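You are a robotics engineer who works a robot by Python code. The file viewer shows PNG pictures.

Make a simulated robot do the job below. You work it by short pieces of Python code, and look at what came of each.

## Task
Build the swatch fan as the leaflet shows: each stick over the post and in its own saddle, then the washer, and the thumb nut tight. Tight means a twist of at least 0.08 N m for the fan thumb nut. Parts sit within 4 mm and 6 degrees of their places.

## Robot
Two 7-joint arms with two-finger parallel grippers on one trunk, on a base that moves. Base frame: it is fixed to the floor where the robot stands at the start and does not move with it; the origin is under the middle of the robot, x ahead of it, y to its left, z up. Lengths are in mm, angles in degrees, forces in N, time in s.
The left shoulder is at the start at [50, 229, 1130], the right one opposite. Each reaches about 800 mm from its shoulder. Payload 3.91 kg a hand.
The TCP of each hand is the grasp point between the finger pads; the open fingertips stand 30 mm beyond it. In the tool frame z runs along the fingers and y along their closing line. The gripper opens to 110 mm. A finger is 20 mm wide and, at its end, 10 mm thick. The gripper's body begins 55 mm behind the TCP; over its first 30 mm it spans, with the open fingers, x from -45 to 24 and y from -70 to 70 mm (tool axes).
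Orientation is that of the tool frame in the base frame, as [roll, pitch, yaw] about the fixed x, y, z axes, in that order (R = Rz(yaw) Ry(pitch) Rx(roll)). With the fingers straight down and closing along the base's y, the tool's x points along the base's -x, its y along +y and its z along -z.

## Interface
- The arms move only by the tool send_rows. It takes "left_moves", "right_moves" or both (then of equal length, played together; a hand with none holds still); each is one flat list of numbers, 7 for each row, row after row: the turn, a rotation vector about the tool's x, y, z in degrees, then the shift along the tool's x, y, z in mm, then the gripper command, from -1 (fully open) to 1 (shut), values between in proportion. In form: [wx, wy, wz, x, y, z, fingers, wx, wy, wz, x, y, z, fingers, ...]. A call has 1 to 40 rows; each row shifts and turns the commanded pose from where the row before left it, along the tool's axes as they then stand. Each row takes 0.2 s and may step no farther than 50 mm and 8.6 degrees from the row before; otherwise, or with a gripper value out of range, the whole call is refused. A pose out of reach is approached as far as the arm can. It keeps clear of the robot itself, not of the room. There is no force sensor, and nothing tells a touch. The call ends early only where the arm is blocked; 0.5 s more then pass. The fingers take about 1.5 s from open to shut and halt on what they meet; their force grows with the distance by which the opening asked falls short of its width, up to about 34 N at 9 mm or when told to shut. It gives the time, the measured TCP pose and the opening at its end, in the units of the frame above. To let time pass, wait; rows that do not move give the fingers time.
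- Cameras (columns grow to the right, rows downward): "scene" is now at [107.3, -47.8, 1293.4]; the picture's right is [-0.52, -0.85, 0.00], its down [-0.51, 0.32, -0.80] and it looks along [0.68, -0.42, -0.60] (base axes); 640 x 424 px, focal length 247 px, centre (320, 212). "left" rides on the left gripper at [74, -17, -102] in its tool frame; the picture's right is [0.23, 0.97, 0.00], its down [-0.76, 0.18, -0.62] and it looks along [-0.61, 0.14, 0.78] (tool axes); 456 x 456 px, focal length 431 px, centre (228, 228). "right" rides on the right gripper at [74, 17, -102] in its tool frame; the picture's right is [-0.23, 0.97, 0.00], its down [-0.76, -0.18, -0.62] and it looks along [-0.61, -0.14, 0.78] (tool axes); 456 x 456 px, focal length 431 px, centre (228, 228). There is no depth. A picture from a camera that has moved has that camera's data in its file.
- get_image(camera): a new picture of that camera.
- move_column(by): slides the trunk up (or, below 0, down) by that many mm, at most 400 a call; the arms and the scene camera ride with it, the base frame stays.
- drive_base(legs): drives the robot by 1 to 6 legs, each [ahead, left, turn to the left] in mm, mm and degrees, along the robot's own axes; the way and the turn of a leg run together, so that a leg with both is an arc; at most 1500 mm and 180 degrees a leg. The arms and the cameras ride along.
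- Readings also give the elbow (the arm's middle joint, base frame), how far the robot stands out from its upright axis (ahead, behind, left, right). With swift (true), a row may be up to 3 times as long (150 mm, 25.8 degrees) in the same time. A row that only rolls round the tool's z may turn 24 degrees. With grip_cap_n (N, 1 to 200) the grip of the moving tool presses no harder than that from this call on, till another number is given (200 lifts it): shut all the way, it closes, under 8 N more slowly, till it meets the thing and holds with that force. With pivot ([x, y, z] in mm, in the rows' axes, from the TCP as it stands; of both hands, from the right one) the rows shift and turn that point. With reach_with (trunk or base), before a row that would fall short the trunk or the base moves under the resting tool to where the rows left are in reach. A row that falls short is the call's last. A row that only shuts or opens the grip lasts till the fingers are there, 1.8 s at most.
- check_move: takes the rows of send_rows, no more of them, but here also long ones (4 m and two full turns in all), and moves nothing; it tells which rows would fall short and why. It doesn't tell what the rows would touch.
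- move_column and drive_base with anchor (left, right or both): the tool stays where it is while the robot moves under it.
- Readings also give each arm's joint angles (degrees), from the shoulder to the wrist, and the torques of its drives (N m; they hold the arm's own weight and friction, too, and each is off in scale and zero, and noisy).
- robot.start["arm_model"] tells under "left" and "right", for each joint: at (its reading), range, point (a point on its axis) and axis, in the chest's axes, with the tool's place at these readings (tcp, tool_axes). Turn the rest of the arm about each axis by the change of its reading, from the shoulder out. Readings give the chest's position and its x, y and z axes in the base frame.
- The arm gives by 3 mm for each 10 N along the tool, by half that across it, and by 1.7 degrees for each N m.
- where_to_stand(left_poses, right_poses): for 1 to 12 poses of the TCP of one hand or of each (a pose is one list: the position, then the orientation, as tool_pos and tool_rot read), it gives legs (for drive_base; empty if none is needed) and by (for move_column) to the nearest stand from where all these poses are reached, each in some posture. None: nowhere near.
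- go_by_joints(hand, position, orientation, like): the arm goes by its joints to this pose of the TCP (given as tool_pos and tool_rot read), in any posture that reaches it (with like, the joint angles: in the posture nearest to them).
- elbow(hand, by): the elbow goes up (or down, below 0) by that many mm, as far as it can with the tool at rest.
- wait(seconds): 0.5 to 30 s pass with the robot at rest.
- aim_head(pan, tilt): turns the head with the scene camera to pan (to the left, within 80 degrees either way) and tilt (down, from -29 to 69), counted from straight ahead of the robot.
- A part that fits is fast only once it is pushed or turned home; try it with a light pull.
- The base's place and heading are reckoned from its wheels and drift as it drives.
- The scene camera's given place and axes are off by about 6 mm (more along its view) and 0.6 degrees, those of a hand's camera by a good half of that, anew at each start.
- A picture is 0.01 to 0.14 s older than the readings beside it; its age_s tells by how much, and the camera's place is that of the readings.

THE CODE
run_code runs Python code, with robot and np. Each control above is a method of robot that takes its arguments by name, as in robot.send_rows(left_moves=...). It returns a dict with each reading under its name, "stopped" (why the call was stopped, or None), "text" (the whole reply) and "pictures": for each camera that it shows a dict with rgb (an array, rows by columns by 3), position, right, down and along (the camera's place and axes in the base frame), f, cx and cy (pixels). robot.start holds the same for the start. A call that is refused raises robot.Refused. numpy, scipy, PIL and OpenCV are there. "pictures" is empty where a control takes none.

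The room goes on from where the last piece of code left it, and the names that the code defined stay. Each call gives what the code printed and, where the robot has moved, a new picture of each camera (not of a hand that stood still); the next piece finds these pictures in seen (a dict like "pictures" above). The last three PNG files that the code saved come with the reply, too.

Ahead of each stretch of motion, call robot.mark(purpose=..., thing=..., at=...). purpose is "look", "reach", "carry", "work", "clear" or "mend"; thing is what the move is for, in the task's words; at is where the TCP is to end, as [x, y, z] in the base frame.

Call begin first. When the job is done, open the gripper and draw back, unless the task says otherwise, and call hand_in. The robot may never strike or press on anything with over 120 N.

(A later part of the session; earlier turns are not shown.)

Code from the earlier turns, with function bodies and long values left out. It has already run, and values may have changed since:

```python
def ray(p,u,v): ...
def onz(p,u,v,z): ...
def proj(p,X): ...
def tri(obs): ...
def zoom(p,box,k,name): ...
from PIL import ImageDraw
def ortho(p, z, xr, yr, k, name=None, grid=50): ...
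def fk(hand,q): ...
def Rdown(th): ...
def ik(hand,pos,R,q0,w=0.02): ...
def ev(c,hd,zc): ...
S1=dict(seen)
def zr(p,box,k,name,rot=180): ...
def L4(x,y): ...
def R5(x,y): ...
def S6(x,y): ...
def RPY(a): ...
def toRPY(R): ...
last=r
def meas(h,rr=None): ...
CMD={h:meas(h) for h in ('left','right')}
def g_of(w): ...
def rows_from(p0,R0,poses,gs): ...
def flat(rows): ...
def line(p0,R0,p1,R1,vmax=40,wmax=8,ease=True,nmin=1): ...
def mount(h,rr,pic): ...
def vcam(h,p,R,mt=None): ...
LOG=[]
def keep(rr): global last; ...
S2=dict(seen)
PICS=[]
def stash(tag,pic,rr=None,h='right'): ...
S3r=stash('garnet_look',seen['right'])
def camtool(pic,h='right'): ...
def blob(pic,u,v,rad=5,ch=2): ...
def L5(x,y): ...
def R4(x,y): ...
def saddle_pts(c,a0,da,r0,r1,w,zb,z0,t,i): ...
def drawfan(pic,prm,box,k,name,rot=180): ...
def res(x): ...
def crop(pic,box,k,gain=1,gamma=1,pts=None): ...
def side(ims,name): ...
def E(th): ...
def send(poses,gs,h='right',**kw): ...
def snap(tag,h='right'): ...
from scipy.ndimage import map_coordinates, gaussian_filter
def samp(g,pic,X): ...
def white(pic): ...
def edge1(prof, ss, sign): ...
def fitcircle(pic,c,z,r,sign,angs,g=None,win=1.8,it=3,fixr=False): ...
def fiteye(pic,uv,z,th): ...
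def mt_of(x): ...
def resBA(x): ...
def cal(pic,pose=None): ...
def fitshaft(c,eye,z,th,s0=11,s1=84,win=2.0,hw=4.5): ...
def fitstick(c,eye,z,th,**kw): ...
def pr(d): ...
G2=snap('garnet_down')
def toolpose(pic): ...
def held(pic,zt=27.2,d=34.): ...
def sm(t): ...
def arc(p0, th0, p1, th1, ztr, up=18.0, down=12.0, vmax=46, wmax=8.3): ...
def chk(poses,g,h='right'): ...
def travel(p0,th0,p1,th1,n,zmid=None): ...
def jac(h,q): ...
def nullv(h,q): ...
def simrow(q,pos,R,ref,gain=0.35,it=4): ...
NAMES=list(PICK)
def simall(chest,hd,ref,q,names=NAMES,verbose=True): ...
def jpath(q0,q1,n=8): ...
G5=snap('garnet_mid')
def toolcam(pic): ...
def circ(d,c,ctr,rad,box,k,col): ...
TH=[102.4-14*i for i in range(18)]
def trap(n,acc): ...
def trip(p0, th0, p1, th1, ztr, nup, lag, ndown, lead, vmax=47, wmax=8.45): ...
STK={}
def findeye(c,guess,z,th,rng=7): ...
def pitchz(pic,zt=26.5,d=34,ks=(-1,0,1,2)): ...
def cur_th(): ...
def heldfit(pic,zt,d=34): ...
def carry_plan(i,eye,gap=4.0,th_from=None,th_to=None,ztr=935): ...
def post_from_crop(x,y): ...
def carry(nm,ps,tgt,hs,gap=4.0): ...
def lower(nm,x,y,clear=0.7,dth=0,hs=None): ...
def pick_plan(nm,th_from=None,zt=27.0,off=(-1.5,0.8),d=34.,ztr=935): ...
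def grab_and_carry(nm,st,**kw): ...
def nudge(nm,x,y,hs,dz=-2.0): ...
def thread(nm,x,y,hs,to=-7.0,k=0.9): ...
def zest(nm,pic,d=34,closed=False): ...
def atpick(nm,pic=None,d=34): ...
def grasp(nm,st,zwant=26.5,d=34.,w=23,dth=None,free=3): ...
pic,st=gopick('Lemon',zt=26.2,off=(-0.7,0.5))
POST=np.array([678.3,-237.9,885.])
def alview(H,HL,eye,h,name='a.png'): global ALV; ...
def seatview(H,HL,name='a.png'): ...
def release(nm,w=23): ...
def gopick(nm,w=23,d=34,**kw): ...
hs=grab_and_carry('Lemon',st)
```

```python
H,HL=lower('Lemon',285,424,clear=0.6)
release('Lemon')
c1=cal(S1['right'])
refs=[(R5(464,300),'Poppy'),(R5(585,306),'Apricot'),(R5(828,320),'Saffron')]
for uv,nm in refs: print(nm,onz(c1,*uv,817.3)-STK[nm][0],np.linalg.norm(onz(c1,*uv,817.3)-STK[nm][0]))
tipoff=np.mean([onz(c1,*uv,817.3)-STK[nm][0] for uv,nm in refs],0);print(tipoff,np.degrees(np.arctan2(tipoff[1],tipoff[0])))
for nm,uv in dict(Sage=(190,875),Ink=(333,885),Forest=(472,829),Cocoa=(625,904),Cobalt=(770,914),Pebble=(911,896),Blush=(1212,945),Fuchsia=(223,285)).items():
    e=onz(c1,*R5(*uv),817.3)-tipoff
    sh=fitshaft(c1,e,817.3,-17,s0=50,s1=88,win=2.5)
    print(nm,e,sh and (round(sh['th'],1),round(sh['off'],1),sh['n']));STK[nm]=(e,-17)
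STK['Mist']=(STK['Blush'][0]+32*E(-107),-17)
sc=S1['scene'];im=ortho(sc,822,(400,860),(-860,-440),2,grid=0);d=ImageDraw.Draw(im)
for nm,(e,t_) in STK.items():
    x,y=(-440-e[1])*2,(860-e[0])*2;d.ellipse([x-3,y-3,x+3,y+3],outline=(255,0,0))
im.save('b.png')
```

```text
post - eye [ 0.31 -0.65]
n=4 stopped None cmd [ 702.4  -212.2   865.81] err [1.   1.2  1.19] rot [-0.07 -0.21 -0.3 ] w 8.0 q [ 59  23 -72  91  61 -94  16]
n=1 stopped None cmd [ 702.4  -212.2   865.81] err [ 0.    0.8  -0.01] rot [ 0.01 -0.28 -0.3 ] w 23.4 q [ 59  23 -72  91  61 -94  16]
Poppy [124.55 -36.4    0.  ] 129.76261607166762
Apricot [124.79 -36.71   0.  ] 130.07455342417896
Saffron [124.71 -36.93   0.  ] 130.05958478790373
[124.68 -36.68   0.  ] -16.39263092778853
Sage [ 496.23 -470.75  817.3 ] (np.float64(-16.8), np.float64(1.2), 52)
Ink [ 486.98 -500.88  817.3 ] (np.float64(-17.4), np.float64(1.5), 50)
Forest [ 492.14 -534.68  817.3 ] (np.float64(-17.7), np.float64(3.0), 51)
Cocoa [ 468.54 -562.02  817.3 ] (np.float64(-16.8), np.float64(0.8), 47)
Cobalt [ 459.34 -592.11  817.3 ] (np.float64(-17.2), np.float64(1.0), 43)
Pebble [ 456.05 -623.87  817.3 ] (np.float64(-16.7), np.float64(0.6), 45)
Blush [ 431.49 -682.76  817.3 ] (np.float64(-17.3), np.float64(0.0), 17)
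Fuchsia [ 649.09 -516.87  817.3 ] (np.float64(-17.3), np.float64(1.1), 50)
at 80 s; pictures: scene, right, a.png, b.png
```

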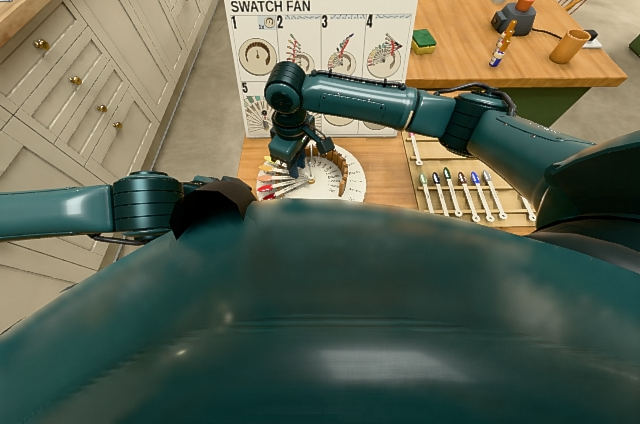

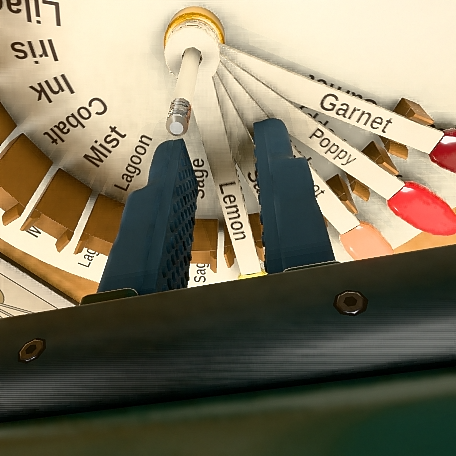

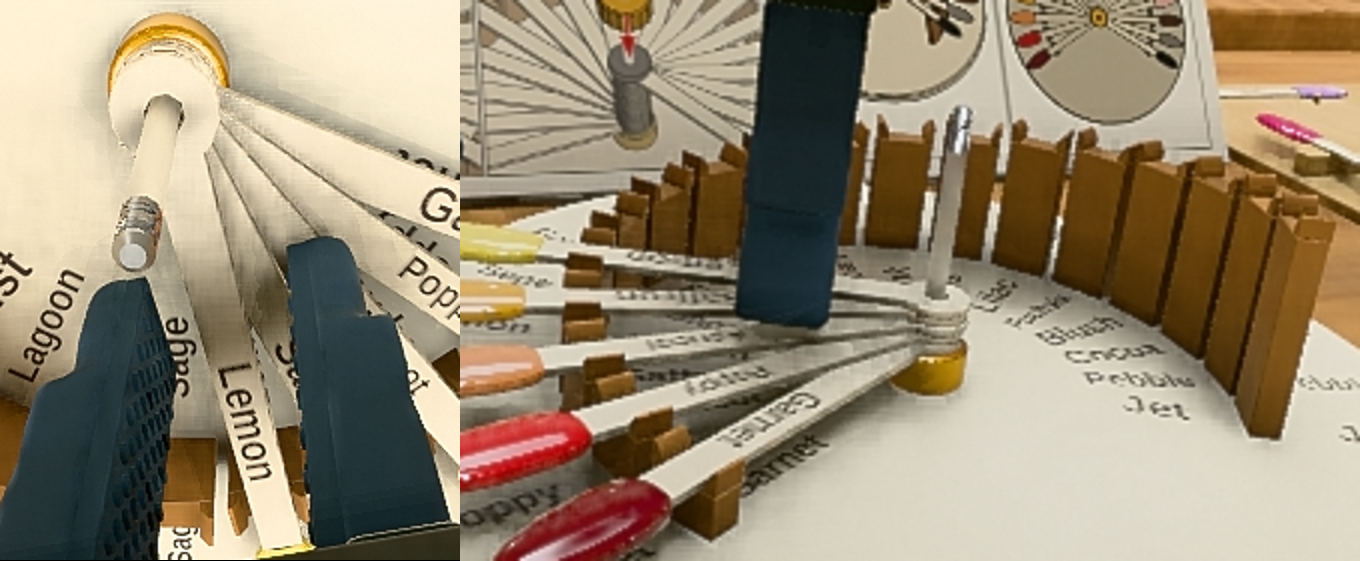

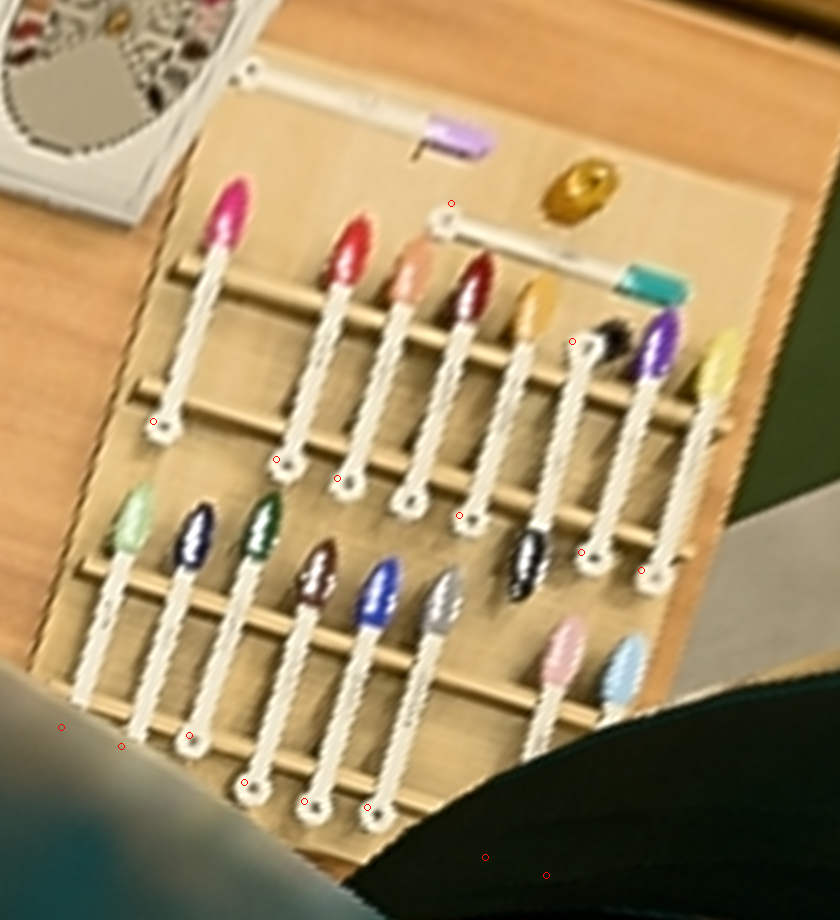

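```python
for nm,o in dict(Sage=1.0,Ink=1.2,Forest=2.0,Cocoa=0.8,Cobalt=1.0,Pebble=0.7,Fuchsia=0.8).items(): STK[nm]=(STK[nm][0]+o*E(73),-17)
def roundtrip(nm,zt=26.2,off=(-0.5,0.3),th_to=None,th_from=None,d=34):
    ps,tgt=pick_plan(nm,zt=zt,off=off,th_from=th_from,d=d);i=NAMES.index(nm);th=TH[i] if th_to is None else th_to
    hov=POST+34*E(th);hov[2]=917
    ps2=trip(tgt,STK[nm][1],hov,th,935,4,1,3,1)
    allp=ps+ps2
    if len(allp)>40: allp=ps[1::2]+[ps[-1]]+ps2[1::2]+[ps2[-1]]
    t=chk(allp,g_of(23));print(len(ps),len(ps2),t);return 'every row' in t
if roundtrip('Sage'): pic,st=gopick('Sage',zt=26.2,off=(-0.5,0.3))
```

```text
14 11 every row is in reach
n=14 stopped None cmd [ 528.53 -479.43  843.5 ] err [0.37 0.03 0.  ] rot [-0.   0.  -0.2] w 23.4 q [ 34  84 -67 128  65 -69  65]
z read 26.4 pitch 25.7 ring 24.9
{'eye': [-35.42, -0.2, -25.47], 'hole': [-35.26, -0.26], 'rh': 2.92, 'ro': 8.33, 'dho': [0.33, -0.11], 'th': 0.32, 'off': -0.04, 'w': 8.75, 'n': 49, 'mad': 0.05}
at 83 s; pictures: scene, right
```

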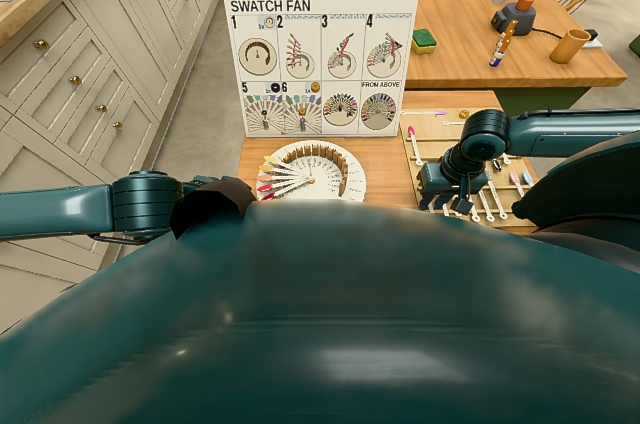

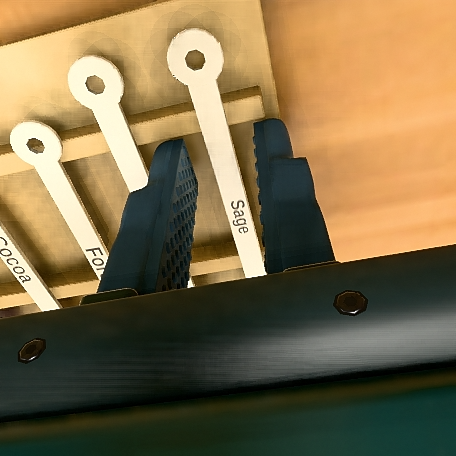

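```python
def refine(pic,nms):
    c=cal(pic,pic['cmd'])
    for nm in nms:
        e,t_=STK[nm];z=e[2]
        try:
            e1,sc=findeye(c,e,z,t_);s_=fitstick(c,e1,z,t_)
            print(nm,'moved estimate by',s_['eye']-e,round(s_['th'],1),round(sc,2))
            if sc>0.55: STK[nm]=(s_['eye'],s_['th'])
        except Exception as ex: print(nm,'no fit')
refine(pic,['Ink','Forest'])
POST=np.array([678.1,-237.9,885.])
hs=grab_and_carry('Sage',st)
```

```text
Ink moved estimate by [-1.6  -0.42  0.  ] -16.7 0.85
Forest moved estimate by [-1.18  1.06  0.  ] -17.9 0.8
n=1 stopped None cmd [ 528.53 -479.43  843.5 ] err [ 0.27  0.13 -0.1 ] rot [-0.   0.  -0.2] w 8.5 q [ 34  84 -67 128  65 -68  65]
z read 26.3 pitch 24.1 ring 24.8
{'eye': [-35.16, 0.02, -25.36], 'hole': [-35.02, -0.05], 'rh': 2.93, 'ro': 8.34, 'dho': [0.27, -0.15], 'th': 0.29, 'off': -0.09, 'w': 8.79, 'n': 16, 'mad': 0.05}
grip ok True
n=11 stopped None cmd [ 707.8  -219.08  915.61] err [ 0.9  -1.52  0.09] rot [-0.02  0.22 -0.2 ] w 8.4 q [  63   24  -69   93   66 -100   31]
gap 4.1 expected post outline centre in crop [325. 299.]
at 87 s; pictures: scene, right, a.png
```

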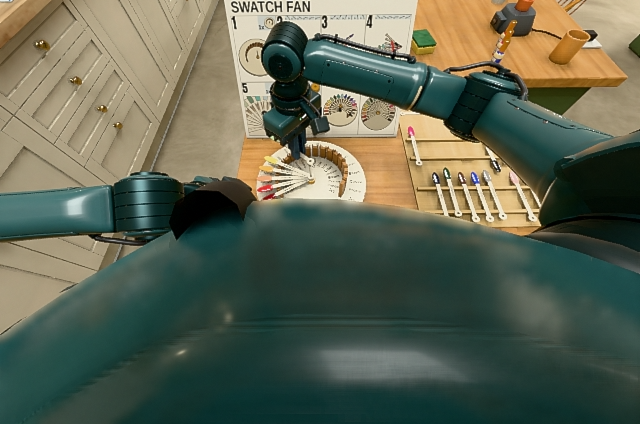

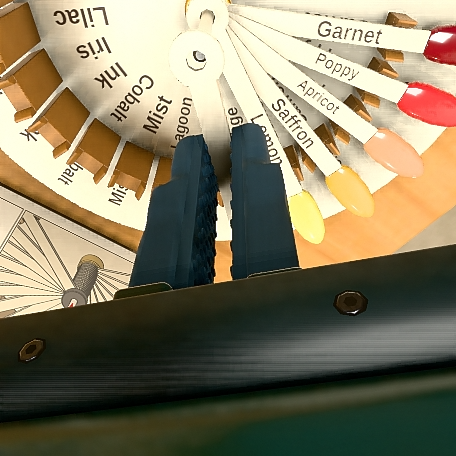

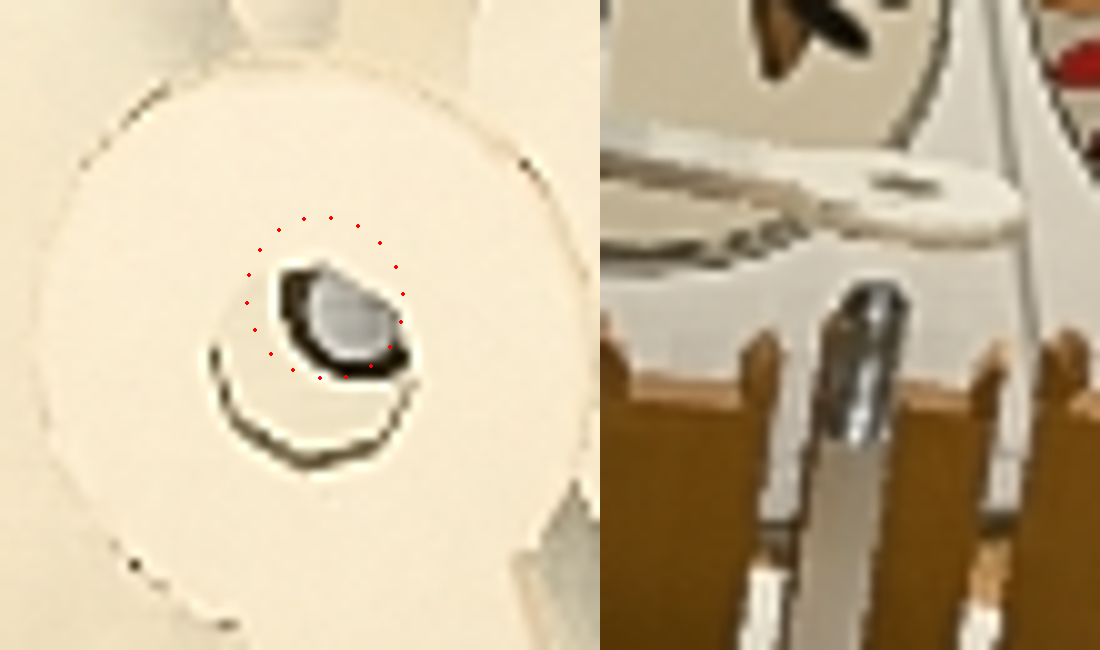

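```python
thread('Sage',356,310,hs,k=1.0)
```

```text
post - eye [0.52 0.84]
n=4 stopped None cmd [ 707.78 -218.1   904.52] err [ 0.72 -0.4   1.98] rot [-0.11  0.17 -0.3 ] w 8.4 q [ 62  24 -70  93  65 -99  30]
gap -5.1 expected post outline centre in crop [306. 397.]
at 88 s; pictures: scene, right, a.png
```

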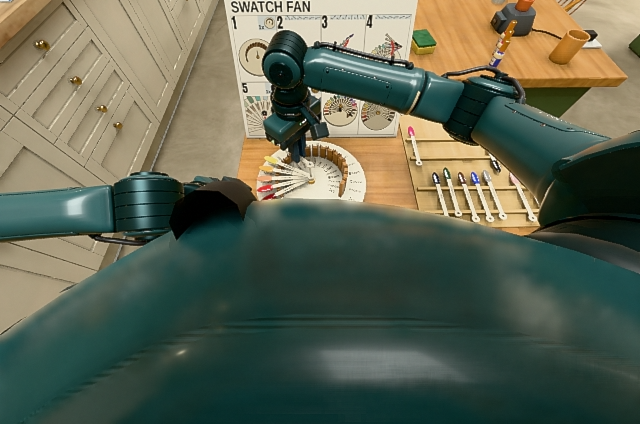

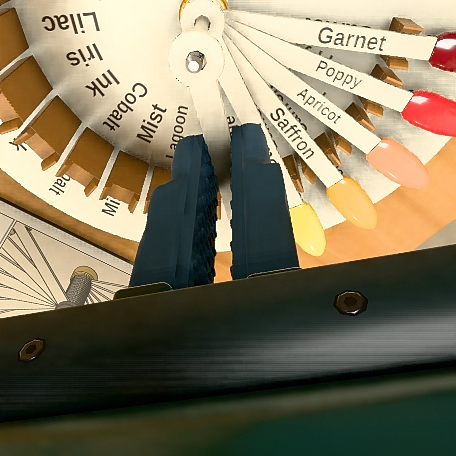

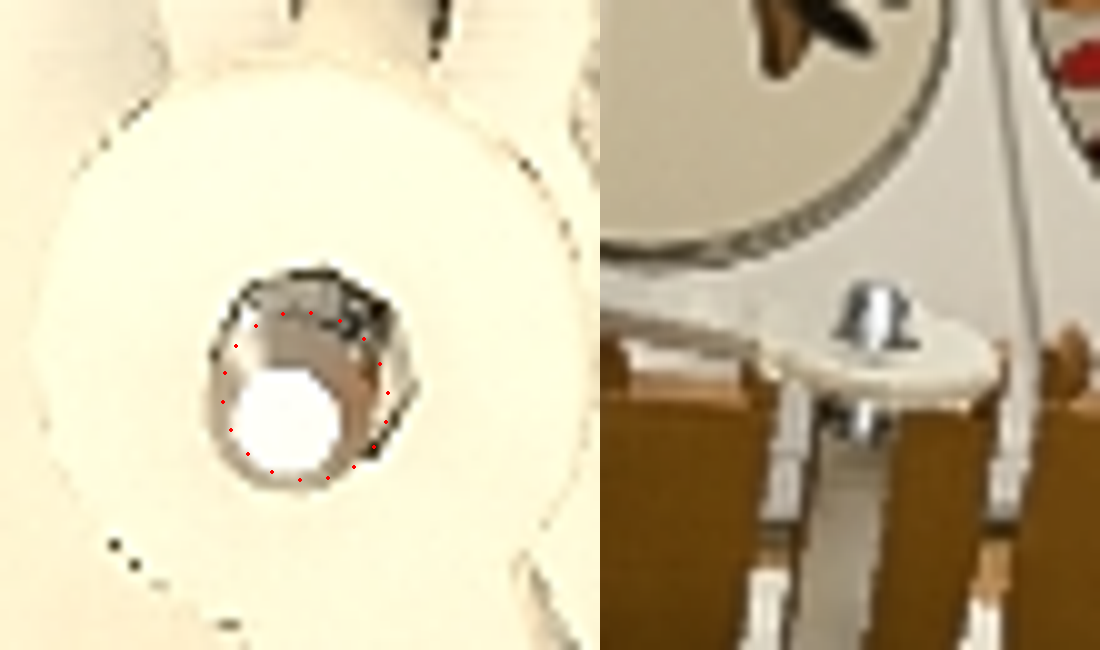

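```python
H,HL=lower('Sage',292,408,clear=0.5)
release('Sage')
if roundtrip('Forest',off=(0,0)): pic,st=gopick('Forest',zt=26.8,off=(0,0))
```

```text
post - eye [ 0.19 -0.46]
n=4 stopped None cmd [ 708.1  -218.32  867.41] err [ 0.7  -1.48  0.19] rot [-0.11  0.17 -0.3 ] w 8.4 q [ 59  24 -72  90  62 -94  29]
n=1 stopped None cmd [ 708.1  -218.32  867.41] err [ 0.7  -1.38  0.19] rot [-0.11  0.17 -0.3 ] w 23.1 q [ 59  24 -72  90  62 -94  29]
15 13 every row is in reach
n=15 stopped None cmd [ 523.9  -542.15  844.1 ] err [ 1.3  -0.95  0.2 ] rot [ 0.06 -0.13  0.08] w 23.1 q [ 32  93 -66 123  72 -60  53]
z read 27.1 pitch nan ring 27.8
{'eye': [-35.73, 0.16, -27.24], 'hole': [-35.53, 0.12], 'rh': 2.94, 'ro': 8.32, 'dho': [0.4, -0.08], 'th': -0.37, 'off': 0.01, 'w': 8.8, 'n': 61, 'mad': 0.04}
at 93 s; pictures: scene, right, a.png
```

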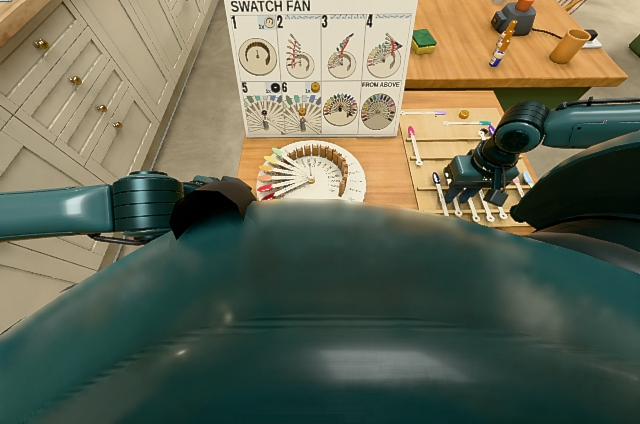

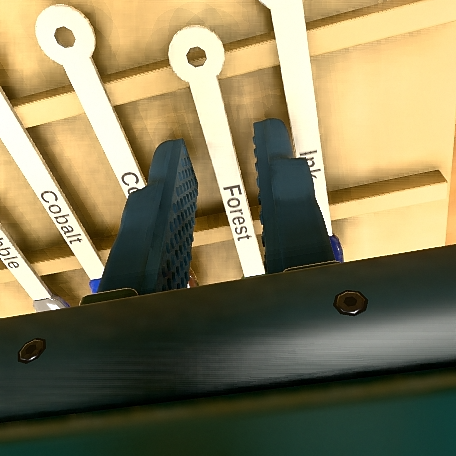

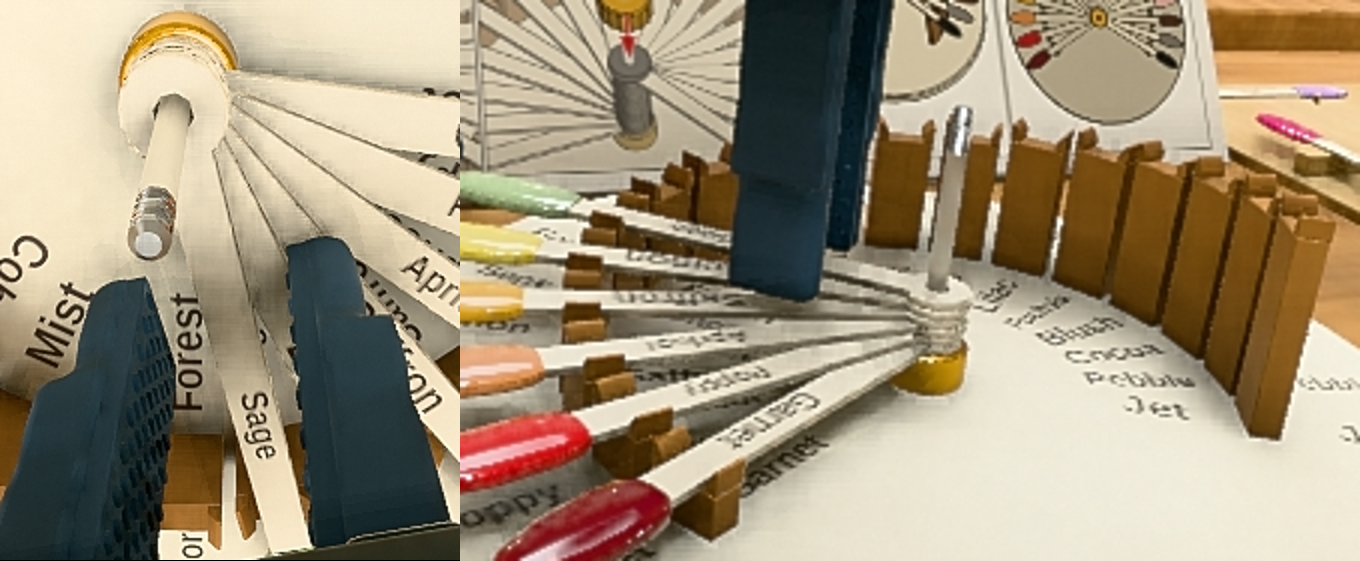

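```python
refine(pic,['Cocoa'])
hs=grab_and_carry('Forest',st)
```

```text
Cocoa moved estimate by [-3.02  0.72  0.  ] -17.0 0.86
n=1 stopped None cmd [ 523.9  -542.15  844.1 ] err [ 1.2  -0.85  0.2 ] rot [ 0.06 -0.13  0.08] w 8.1 q [ 32  93 -66 123  72 -60  53]
z read 27.1 pitch nan ring 27.7
{'eye': [-35.58, 0.24, -27.2], 'hole': [-35.45, 0.23], 'rh': 2.94, 'ro': 8.33, 'dho': [0.24, -0.04], 'th': -0.54, 'off': 0.04, 'w': 8.85, 'n': 16, 'mad': 0.04}
grip ok True
n=13 stopped None cmd [ 711.93 -226.9   917.45] err [ 0.87 -2.3   1.95] rot [ 0.09  0.03 -0.4 ] w 8.0 q [  63   25  -68   93   66 -100   43]
gap 5.9 expected post outline centre in crop [326. 277.]
at 97 s; pictures: scene, right, a.png
```

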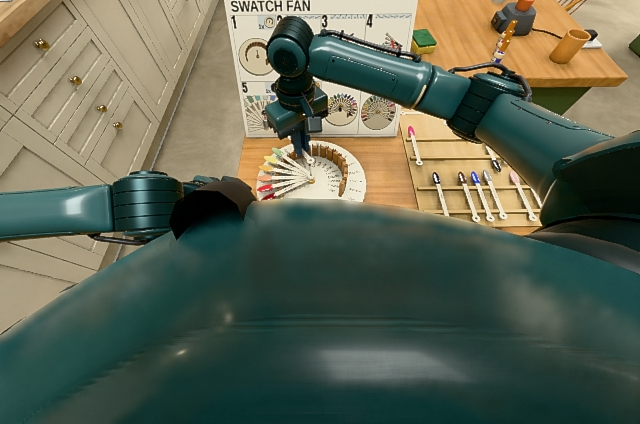

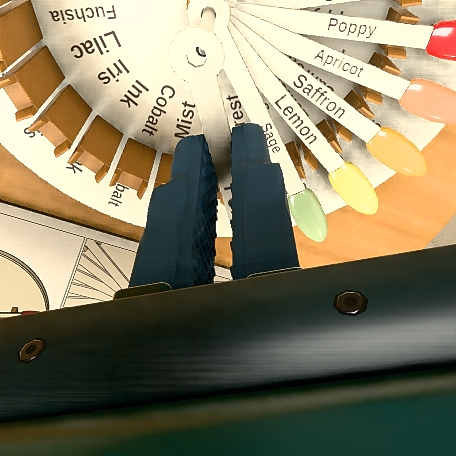

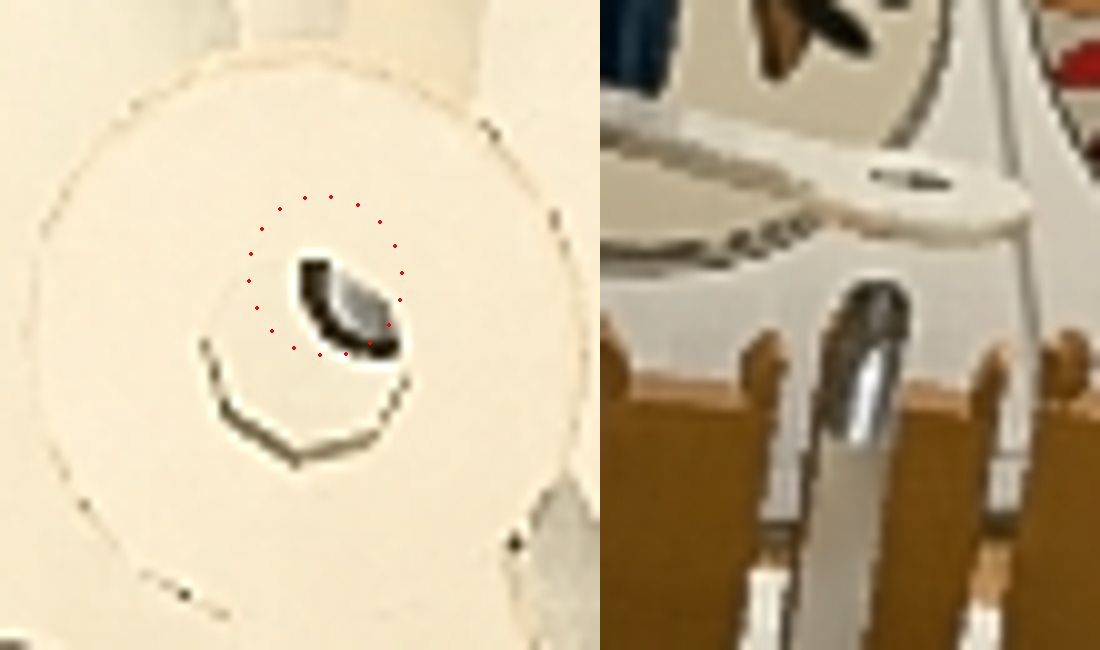

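```python
thread('Forest',376,275,hs,k=0.85)
```

```text
post - eye [0.28 1.56]
n=4 stopped None cmd [ 711.74 -225.57  904.5 ] err [ 2.56 -2.03  1.  ] rot [ 0.06  0.13 -0.1 ] w 8.0 q [ 62  24 -68  92  64 -99  42]
gap -8.0 expected post outline centre in crop [297. 422.]
at 98 s; pictures: scene, right, a.png
```

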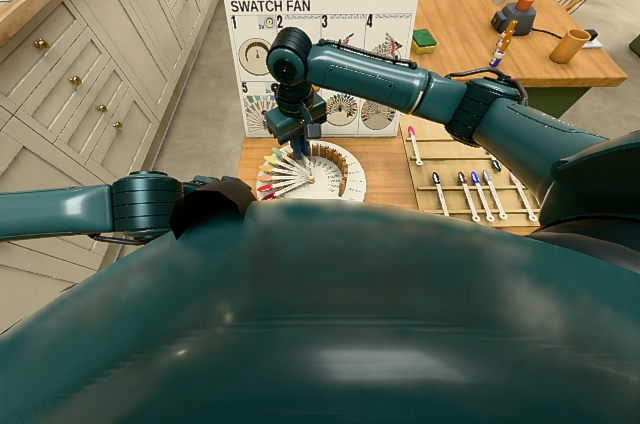

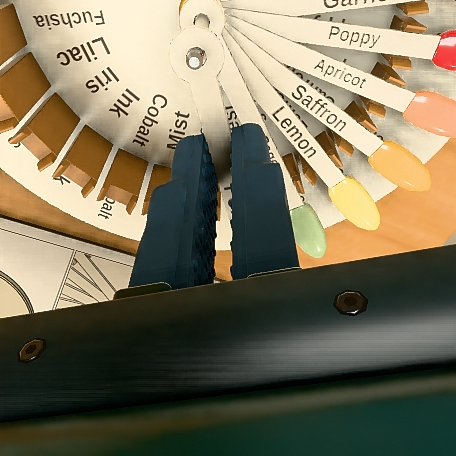

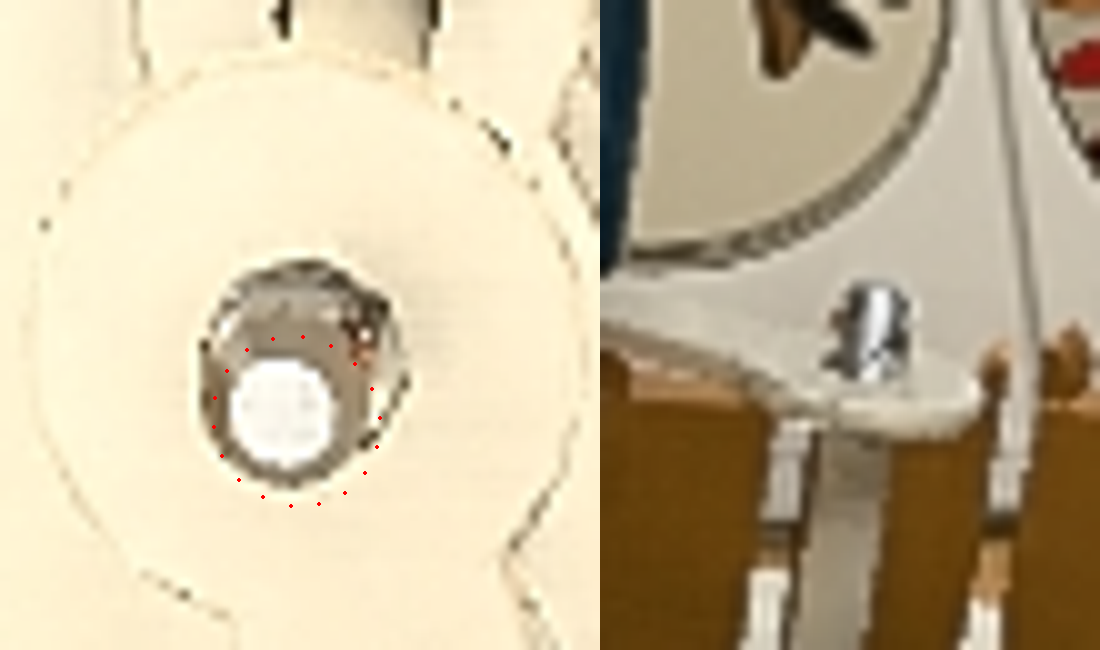

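```python
H,HL=lower('Forest',285,403,clear=0.7)
release('Forest')
BR=onz(c1,*R5(77,385),807);print('BR',BR)
cL=S2['left']
print('right edge seen by right cam', [onz(c1,*R5(122,0),z) for z in (850,880,910)])
TR=np.array([878,-549,1074.])+[4,2,-6]
BL=BR+410*E(73)
nrm=np.cross(BL-BR,TR-BR);nrm/=np.linalg.norm(nrm);print(nrm,np.degrees(np.arcsin(abs(nrm[2]))))
LEAF=np.array([BR+(BL-BR)*a+(TR-BR)*b for a in np.linspace(0,1,60) for b in np.linspace(0,1,50)])
from scipy.spatial import cKDTree
LT=cKDTree(LEAF)
def handpts(stick=False,w=23):
    pts=[[x,y,z] for x in(-45,-10,24) for y in(-72,-35,0,35,72) for z in(-55,-85,-120)]
    pts+=[[x,y,z] for x in(-10,10) for y in(-w/2-12,w/2+12) for z in(30,0,-30)]
    pts+=[[74+a,17+b,-102+c_] for a in(-20,30) for b in(-28,28) for c_ in(-35,18)]
    pts+=[[45*np.cos(a),45*np.sin(a),z] for a in np.arange(0,6.28,0.8) for z in(-150,-190,-230)]
    if stick: pts+=[[x,0,27] for x in(42,-30,-60,-97)]
    return np.array(pts,float)
def leafgap(ps,stick=False):
    Q=handpts(stick);return np.array([round(LT.query(p_+Q@R_.T)[0].min()) for p_,R_ in ps])
STK['Lagoon']=(onz(cal(S3r),*R4(460,206),809.3),-107.)
ps,tgt=pick_plan('Lagoon',zt=55,off=(0,0),d=26);print(tgt,leafgap(ps),chk(ps,g_of(20)))
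```

```text
post - eye [-0.62 -0.16]
n=4 stopped None cmd [ 711.31 -225.85  870.6 ] err [ 1.29 -0.25  0.3 ] rot [-0.  -0.  -0.1] w 8.1 q [ 58  24 -70  90  61 -95  41]
n=1 stopped None cmd [ 711.31 -225.85  870.6 ] err [-0.11 -0.75  0.4 ] rot [-0.  -0.  -0.1] w 23.2 q [ 58  24 -70  91  61 -95  42]
BR [ 758.15 -510.23  807.  ]
right edge seen by right cam [array([ 851.2, -543.4,  850. ]), array([ 823.91, -537.65,  880.  ]), array([ 796.61, -531.89,  910.  ])]
[ 0.86 -0.26 -0.44] 26.33390023441207
[ 750.36 -690.5   864.3 ] [108 120 124 121 117 114 109 100  86  69  53  38  25  33  36  49  58  52  64  72  72  72] every row is in reach
at 100 s; pictures: scene, right, a.png
```

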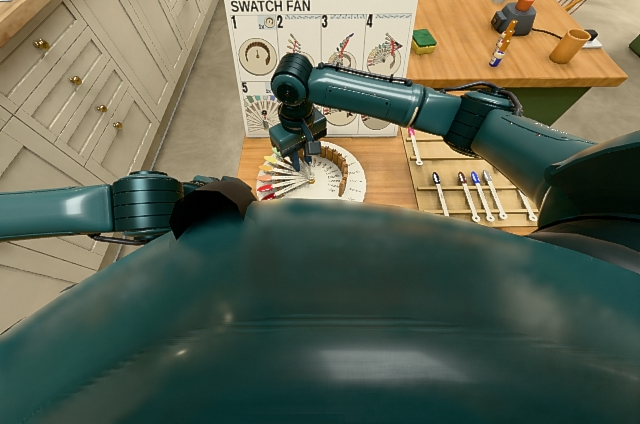

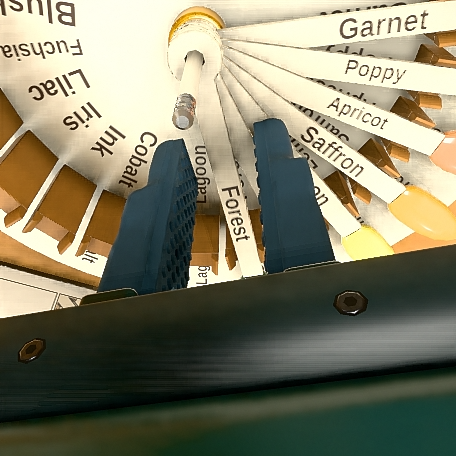

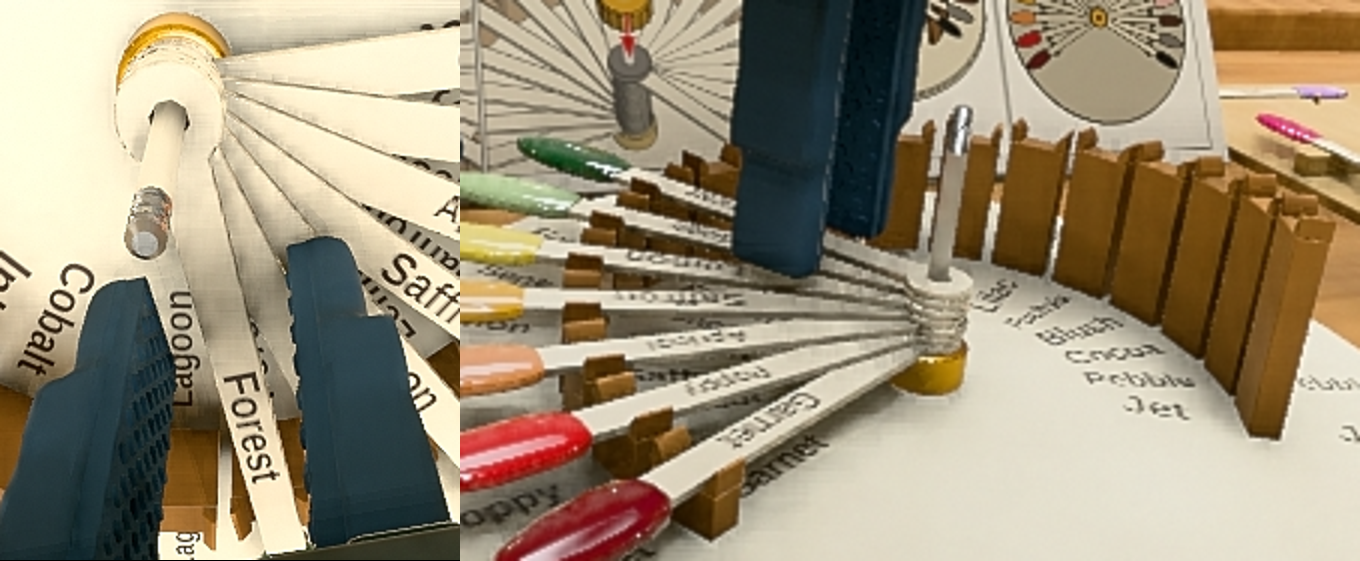

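```python
def trip(p0,th0,p1,th1,ztr,nup,lag,ndown,lead,vmax=47,wmax=8.45,bow=(0,0)):
    d=np.linalg.norm((p1-p0)[:2]);a=abs(th1-th0)
    for n in range(2,45):
        s_=trap(n,2.5);ds=np.diff(np.r_[0,s_]).max()
        N=max(lag+n+lead,nup+ndown);S=np.r_[np.zeros(lag),s_,np.ones(N-lag-n)]
        k=np.arange(1,N+1)
        z=p0[2]+(ztr-p0[2])*sm(0.12+0.88*k/nup)+(p1[2]-ztr)*sm((k-(N-ndown))/ndown)
        Pn=np.c_[p0[:2]+(p1-p0)[:2]*S[:,None]+np.sin(np.pi*S)[:,None]*np.array(bow),z]
        if np.linalg.norm(np.diff(np.r_[[p0],Pn],axis=0),axis=1).max()<=49.5 and ds*d<=vmax and ds*a<=wmax: break
    return [(Pn[i],Rdown(th0+(th1-th0)*S[i])) for i in range(N)]
ps=trip(CMD['right'][0],cur_th(),tgt,-107,935,3,2,4,1,bow=(-45,0))
t=chk(ps,g_of(20));print(leafgap(ps),t)
if 'every row' in t:
    robot.mark(purpose="reach",thing="Lagoon stick",at=list(map(float,tgt)))
    send(ps,g_of(20))
    K1=snap('lagoon_hover')
    c=cal(K1,CMD['right'])
    e,sc=findeye(c,STK['Lagoon'][0],809.3,-107);print(e,sc)
    st=fitstick(c,e,809.3,-107);pr(st)
    ortho(c,809.3,(670,810),(-800,-630),6,'a.png',grid=10)
```

```text
[108 120 126 128 131 135 136 132 121 107  91  76  61  62  65  66  73  57  64  72  72] every row is in reach
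n=21 stopped None cmd [ 750.36 -690.5   864.3 ] err [-2.86 -0.3   0.1 ] rot [-0.19  0.06 -0.  ] w 20.3 q [ 53  53 -45  48  65 -86  94]
[ 760.96 -665.14  809.3 ] 0.8316686
{'eye': [760.98, -664.82, 809.3], 'hole': [760.92, -664.88], 'rh': 2.83, 'ro': 8.16, 'dho': [-0.11, -0.12], 'th': -107.05, 'off': -0.01, 'w': 8.7, 'n': 66, 'mad': 0.05}
at 104 s; pictures: scene, right, a.png
```

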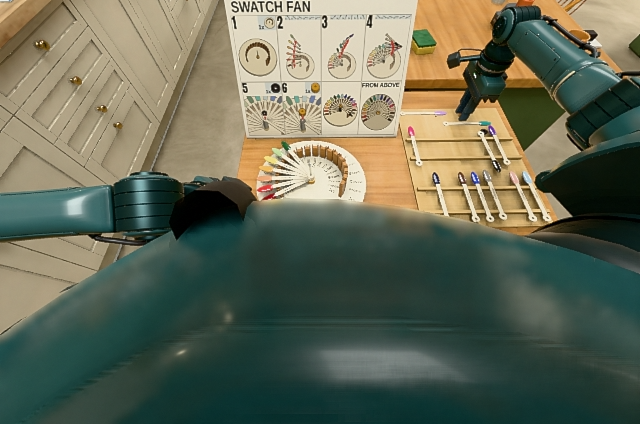

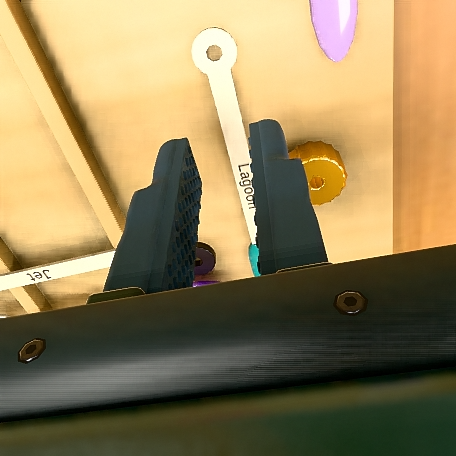

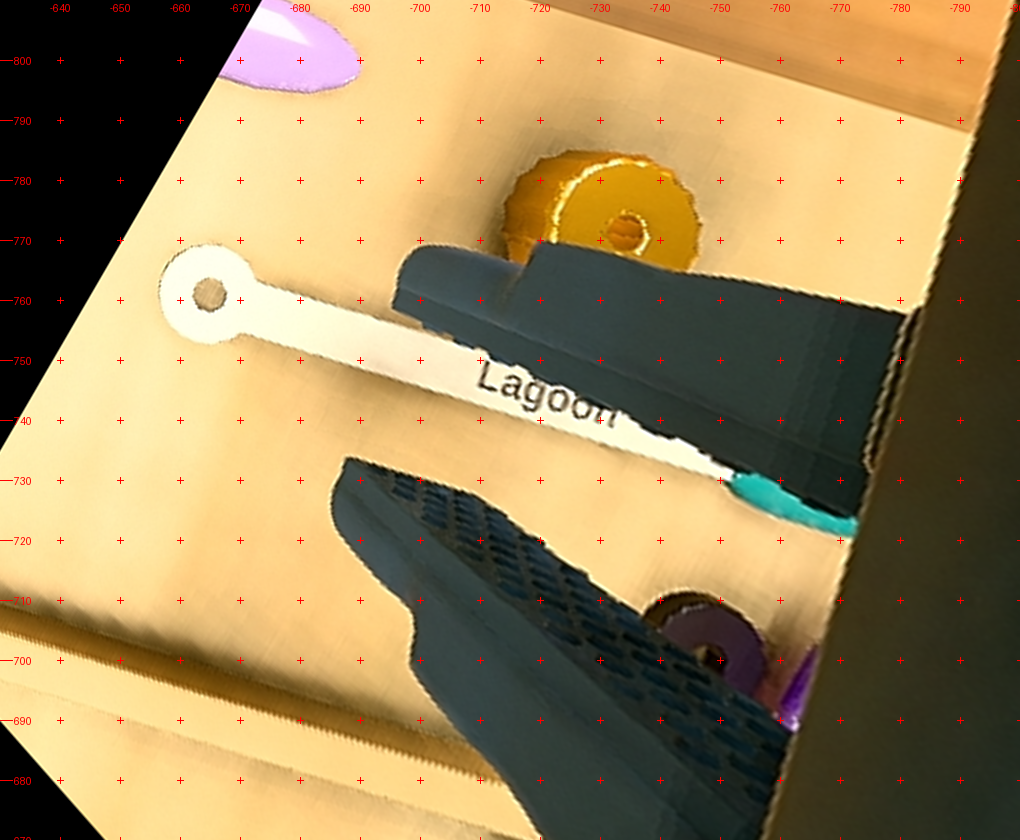

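```python
uvK=proj(c,st['eye'])
c3=cal(S3r);h,o=fiteye(c3,R4(460,206),808,-107);uv3=proj(c3,np.r_[o[0],808]);print(h,o)
print(tri([(cal(K1),*uvK),(c3,*uv3)]))
c5=cal(G5);h,o=fiteye(c5,(31,216),808,-107);uv5=proj(c5,np.r_[o[0],808]);print(h,o)
print(tri([(cal(K1),*uvK),(c3,*uv3),(c5,*uv5)]),tri([(cal(K1),*uvK),(c5,*uv5)]))
# rail face height in the close views
for pic_,zt in ((G2,28.6),([p_ for p_ in PICS if p_['tag']=='Saffron_down'][0],25.5),([p_ for p_ in PICS if p_['tag']=='Poppy_down'][0],27.6)):
    c_=toolcam(pic_);zr=-zt-1.25;g=pic_['rgb'].astype(float).mean(2)
    ss=np.arange(20,55,0.1);prof=np.nanmean([samp(g,c_,np.c_[ss,np.full_like(ss,y),np.full_like(ss,zr)]) for y in np.arange(42,53,1.)],0)
    dd=np.gradient(gaussian_filter(prof,3));i1=np.argmax(dd);m=(ss<ss[i1]-2)&(ss>ss[i1]-14);i0=np.where(m)[0][np.argmin(dd[m])]
    Hh=c_['position'][2]-zr;A=ss[i1]-c_['position'][0];a=ss[i0]-c_['position'][0]
    print('edge',ss[i1],'foot',ss[i0],'rail height',Hh*A/a-Hh)
```

```text
(array([ 759.09, -666.2 ]), np.float64(2.6933114660817465), np.float64(0.12100117269685251), 36) (array([ 758.71, -666.08]), np.float64(8.317607456134933), np.float64(0.08797598727988465), 33)
(array([ 759.47, -666.74,  807.15]), [array([-0.5, -1.2]), array([-0.5,  0.2])])
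(array([ 759.35, -666.11]), np.float64(2.77671414835108), np.float64(0.08858443852459774), 36) (array([ 758.91, -666.03]), np.float64(8.279825409556674), np.float64(0.1527163127730482), 33)
(array([ 759.51, -666.68,  807.1 ]), [array([-0.5, -1.4]), array([-0.4,  0.2]), array([-0.2, -0.1])]) (array([ 759.53, -666.9 ,  807.05]), [array([-0.1, -1. ]), array([-0.4, -0.1])])
edge 46.70000000000038 foot 39.400000000000276 rail height 8.772764827703384
edge 43.90000000000034 foot 36.70000000000024 rail height 8.662114164658249
edge 44.200000000000344 foot 36.90000000000024 rail height 8.906261831467532
at 104 s; pictures: none, as the robot has not moved
```

```python
st=fitstick(c,e,807.5,-107);pr(st)
STK['Lagoon']=(st['eye'],st['th'])
tgt=st['eye']+31*E(st['th']);tgt[2]=835.7
robot.mark(purpose="reach",thing="Lagoon stick",at=list(map(float,tgt)))
p0,R0=CMD['right'];R_=Rdown(st['th'])
send([(p0+(tgt-p0)*a,R_) for a in (0.35,0.72,0.93,1)],g_of(20))
pic,st=atpick('Lagoon',d=31)
print(last['right_joint torques'],LOG[-2]['right_joint torques'])
crop(pic,(120,10,340,230),4,gamma=.8).save('a.png')
```

```text
{'eye': [760.65, -665.25, 807.5], 'hole': [760.59, -665.31], 'rh': 2.86, 'ro': 8.25, 'dho': [-0.11, -0.12], 'th': -107.04, 'off': -0.01, 'w': 8.78, 'n': 66, 'mad': 0.06}
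n=4 stopped None cmd [ 751.56 -694.89  835.7 ] err [-0.86  0.19  0.6 ] rot [-0.22 -0.04  0.04] w 20.3 q [ 53  50 -45  41  64 -82  91]
z read 28.9 pitch nan ring 30.2
{'eye': [-30.28, -1.08, -29.33], 'hole': [-30.17, -1.11], 'rh': 2.88, 'ro': 8.31, 'dho': [0.21, -0.06], 'th': 0.02, 'off': -0.1, 'w': 8.87, 'n': 72, 'mad': 0.07}
[11.81, 7.35, 3.61, 2.42, 0.02, 0.02, 0.02] [11.4, 7.43, 4.08, 2.27, 0.0, 0.0, 0.01]
at 106 s; pictures: scene, right, a.png
```

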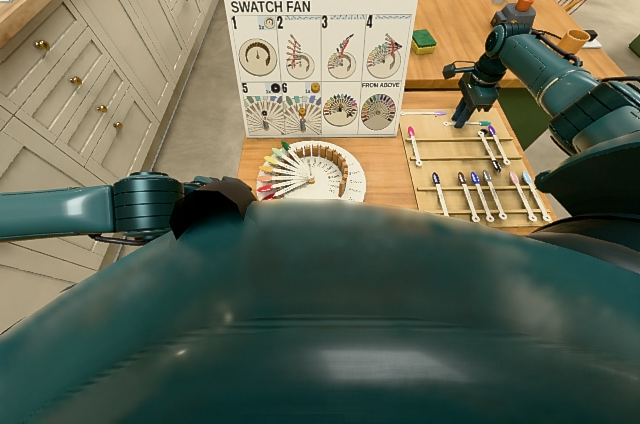

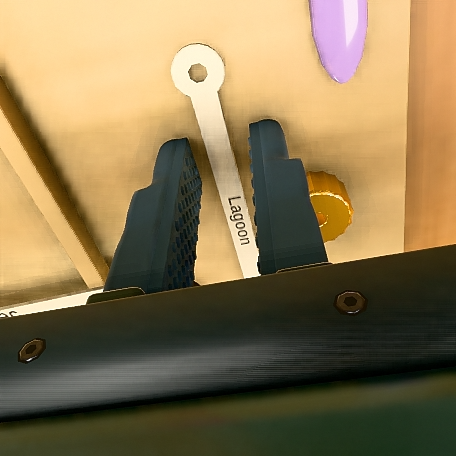

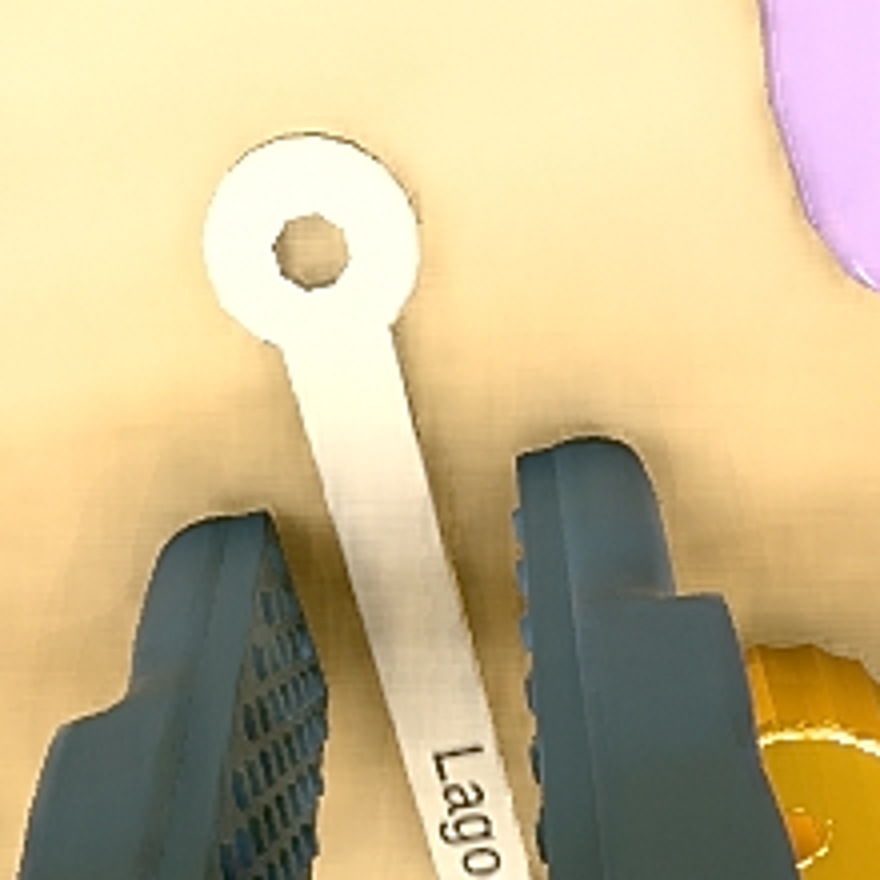

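```python
th0=cur_th();p0,R0=CMD['right'];tgt=p0-0.9*E(th0+90)+[0,0,-1.1]
send([(tgt,R0),(tgt,R0)],[g_of(20),1],grip_cap_n=18)
print(last['right_joint torques'])
pic=snap('Lagoon_closed');z=zest('Lagoon',pic,31,True)
hs=heldfit(pic,28.7,31)
crop(pic,(120,10,340,230),3,gamma=.8).save('a.png')
def carry_plan(i,eye,gap=4.0,th_from=None,th_to=None,ztr=935,bow=(0,0),nup=4,lag=1):
    th=TH[i] if th_to is None else th_to
    tgt=POST-eye[0]*E(th)-eye[1]*E(th+90);tgt[2]=POST[2]+gap+1.25-eye[2]
    th0=cur_th() if th_from is None else th_from
    return trip(CMD['right'][0],th0,tgt,th,ztr,nup,lag,3,1,bow=bow),tgt
POST=np.array([678.0,-237.2,884.6])
ps,tgt=carry_plan(7,hs['eye'],bow=(-55,0),nup=5,lag=2);print(np.round([p_ for p_,_ in ps[:5]]),leafgap(ps,True),chk(ps,1))
```

```text
n=2 stopped None cmd [ 750.7  -694.62  834.6 ] err [-1.5  -0.48  0.6 ] rot [-0.13 -0.07 -0.46] w 8.3 q [ 53  50 -45  41  64 -82  91]
[11.36, 6.1, 3.25, 1.63, -0.03, 0.04, -0.07]
z read 27.9 pitch nan ring 29.2
{'eye': [-30.22, 0.15, -28.7], 'hole': [-30.15, 0.12], 'rh': 2.91, 'ro': 8.33, 'dho': [0.14, -0.06], 'th': 0.04, 'off': -0.07, 'w': 8.72, 'n': 13, 'mad': 0.02}
[[ 751. -695.  856.]
 [ 751. -695.  881.]
 [ 747. -687.  906.]
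 [ 737. -665.  927.]
 [ 722. -632.  935.]] [75 76 68 61 80 70 74 69 79 67 61 64 66 69 72 75 76 73 72] every row is in reach
at 106 s; pictures: scene, right, a.png
```

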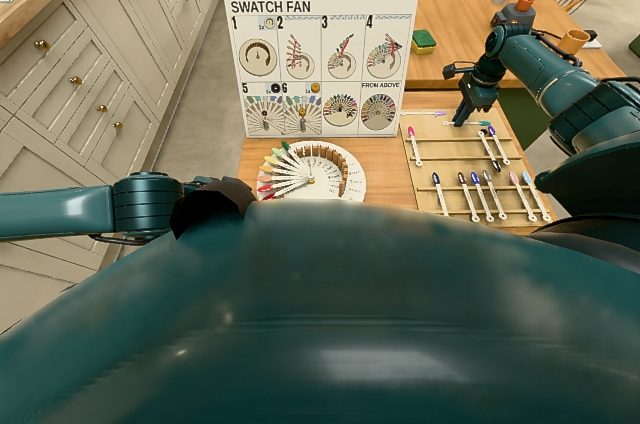

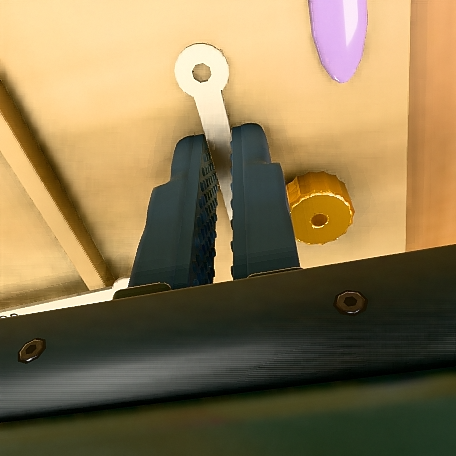

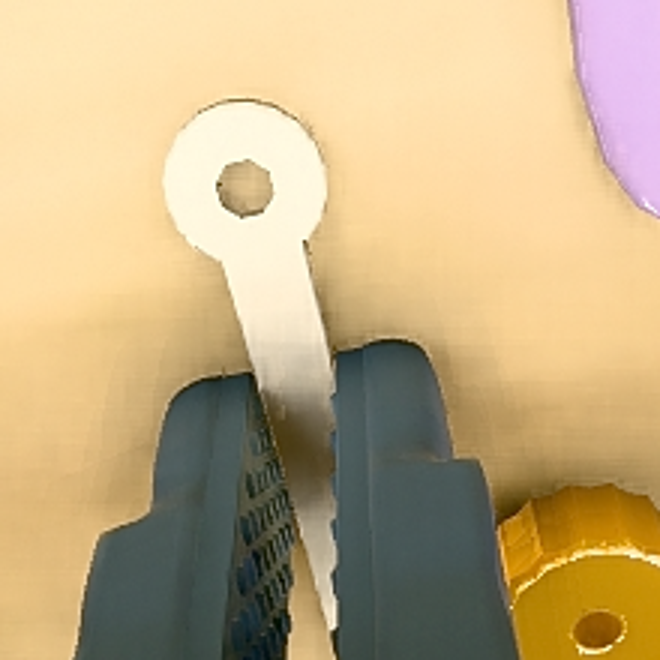

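```python
NUTPIC=pic
H,HL=carry('Lagoon',ps,tgt,hs)
```

```text
n=19 stopped None cmd [ 708.15 -235.03  918.55] err [ 3.85  0.93 -0.65] rot [ 0.09  0.21 -0.4 ] w 7.9 q [  61   26  -66   94   65 -101   57]
gap 3.3 expected post outline centre in crop [316. 298.]
at 111 s; pictures: scene, right, a.png
```

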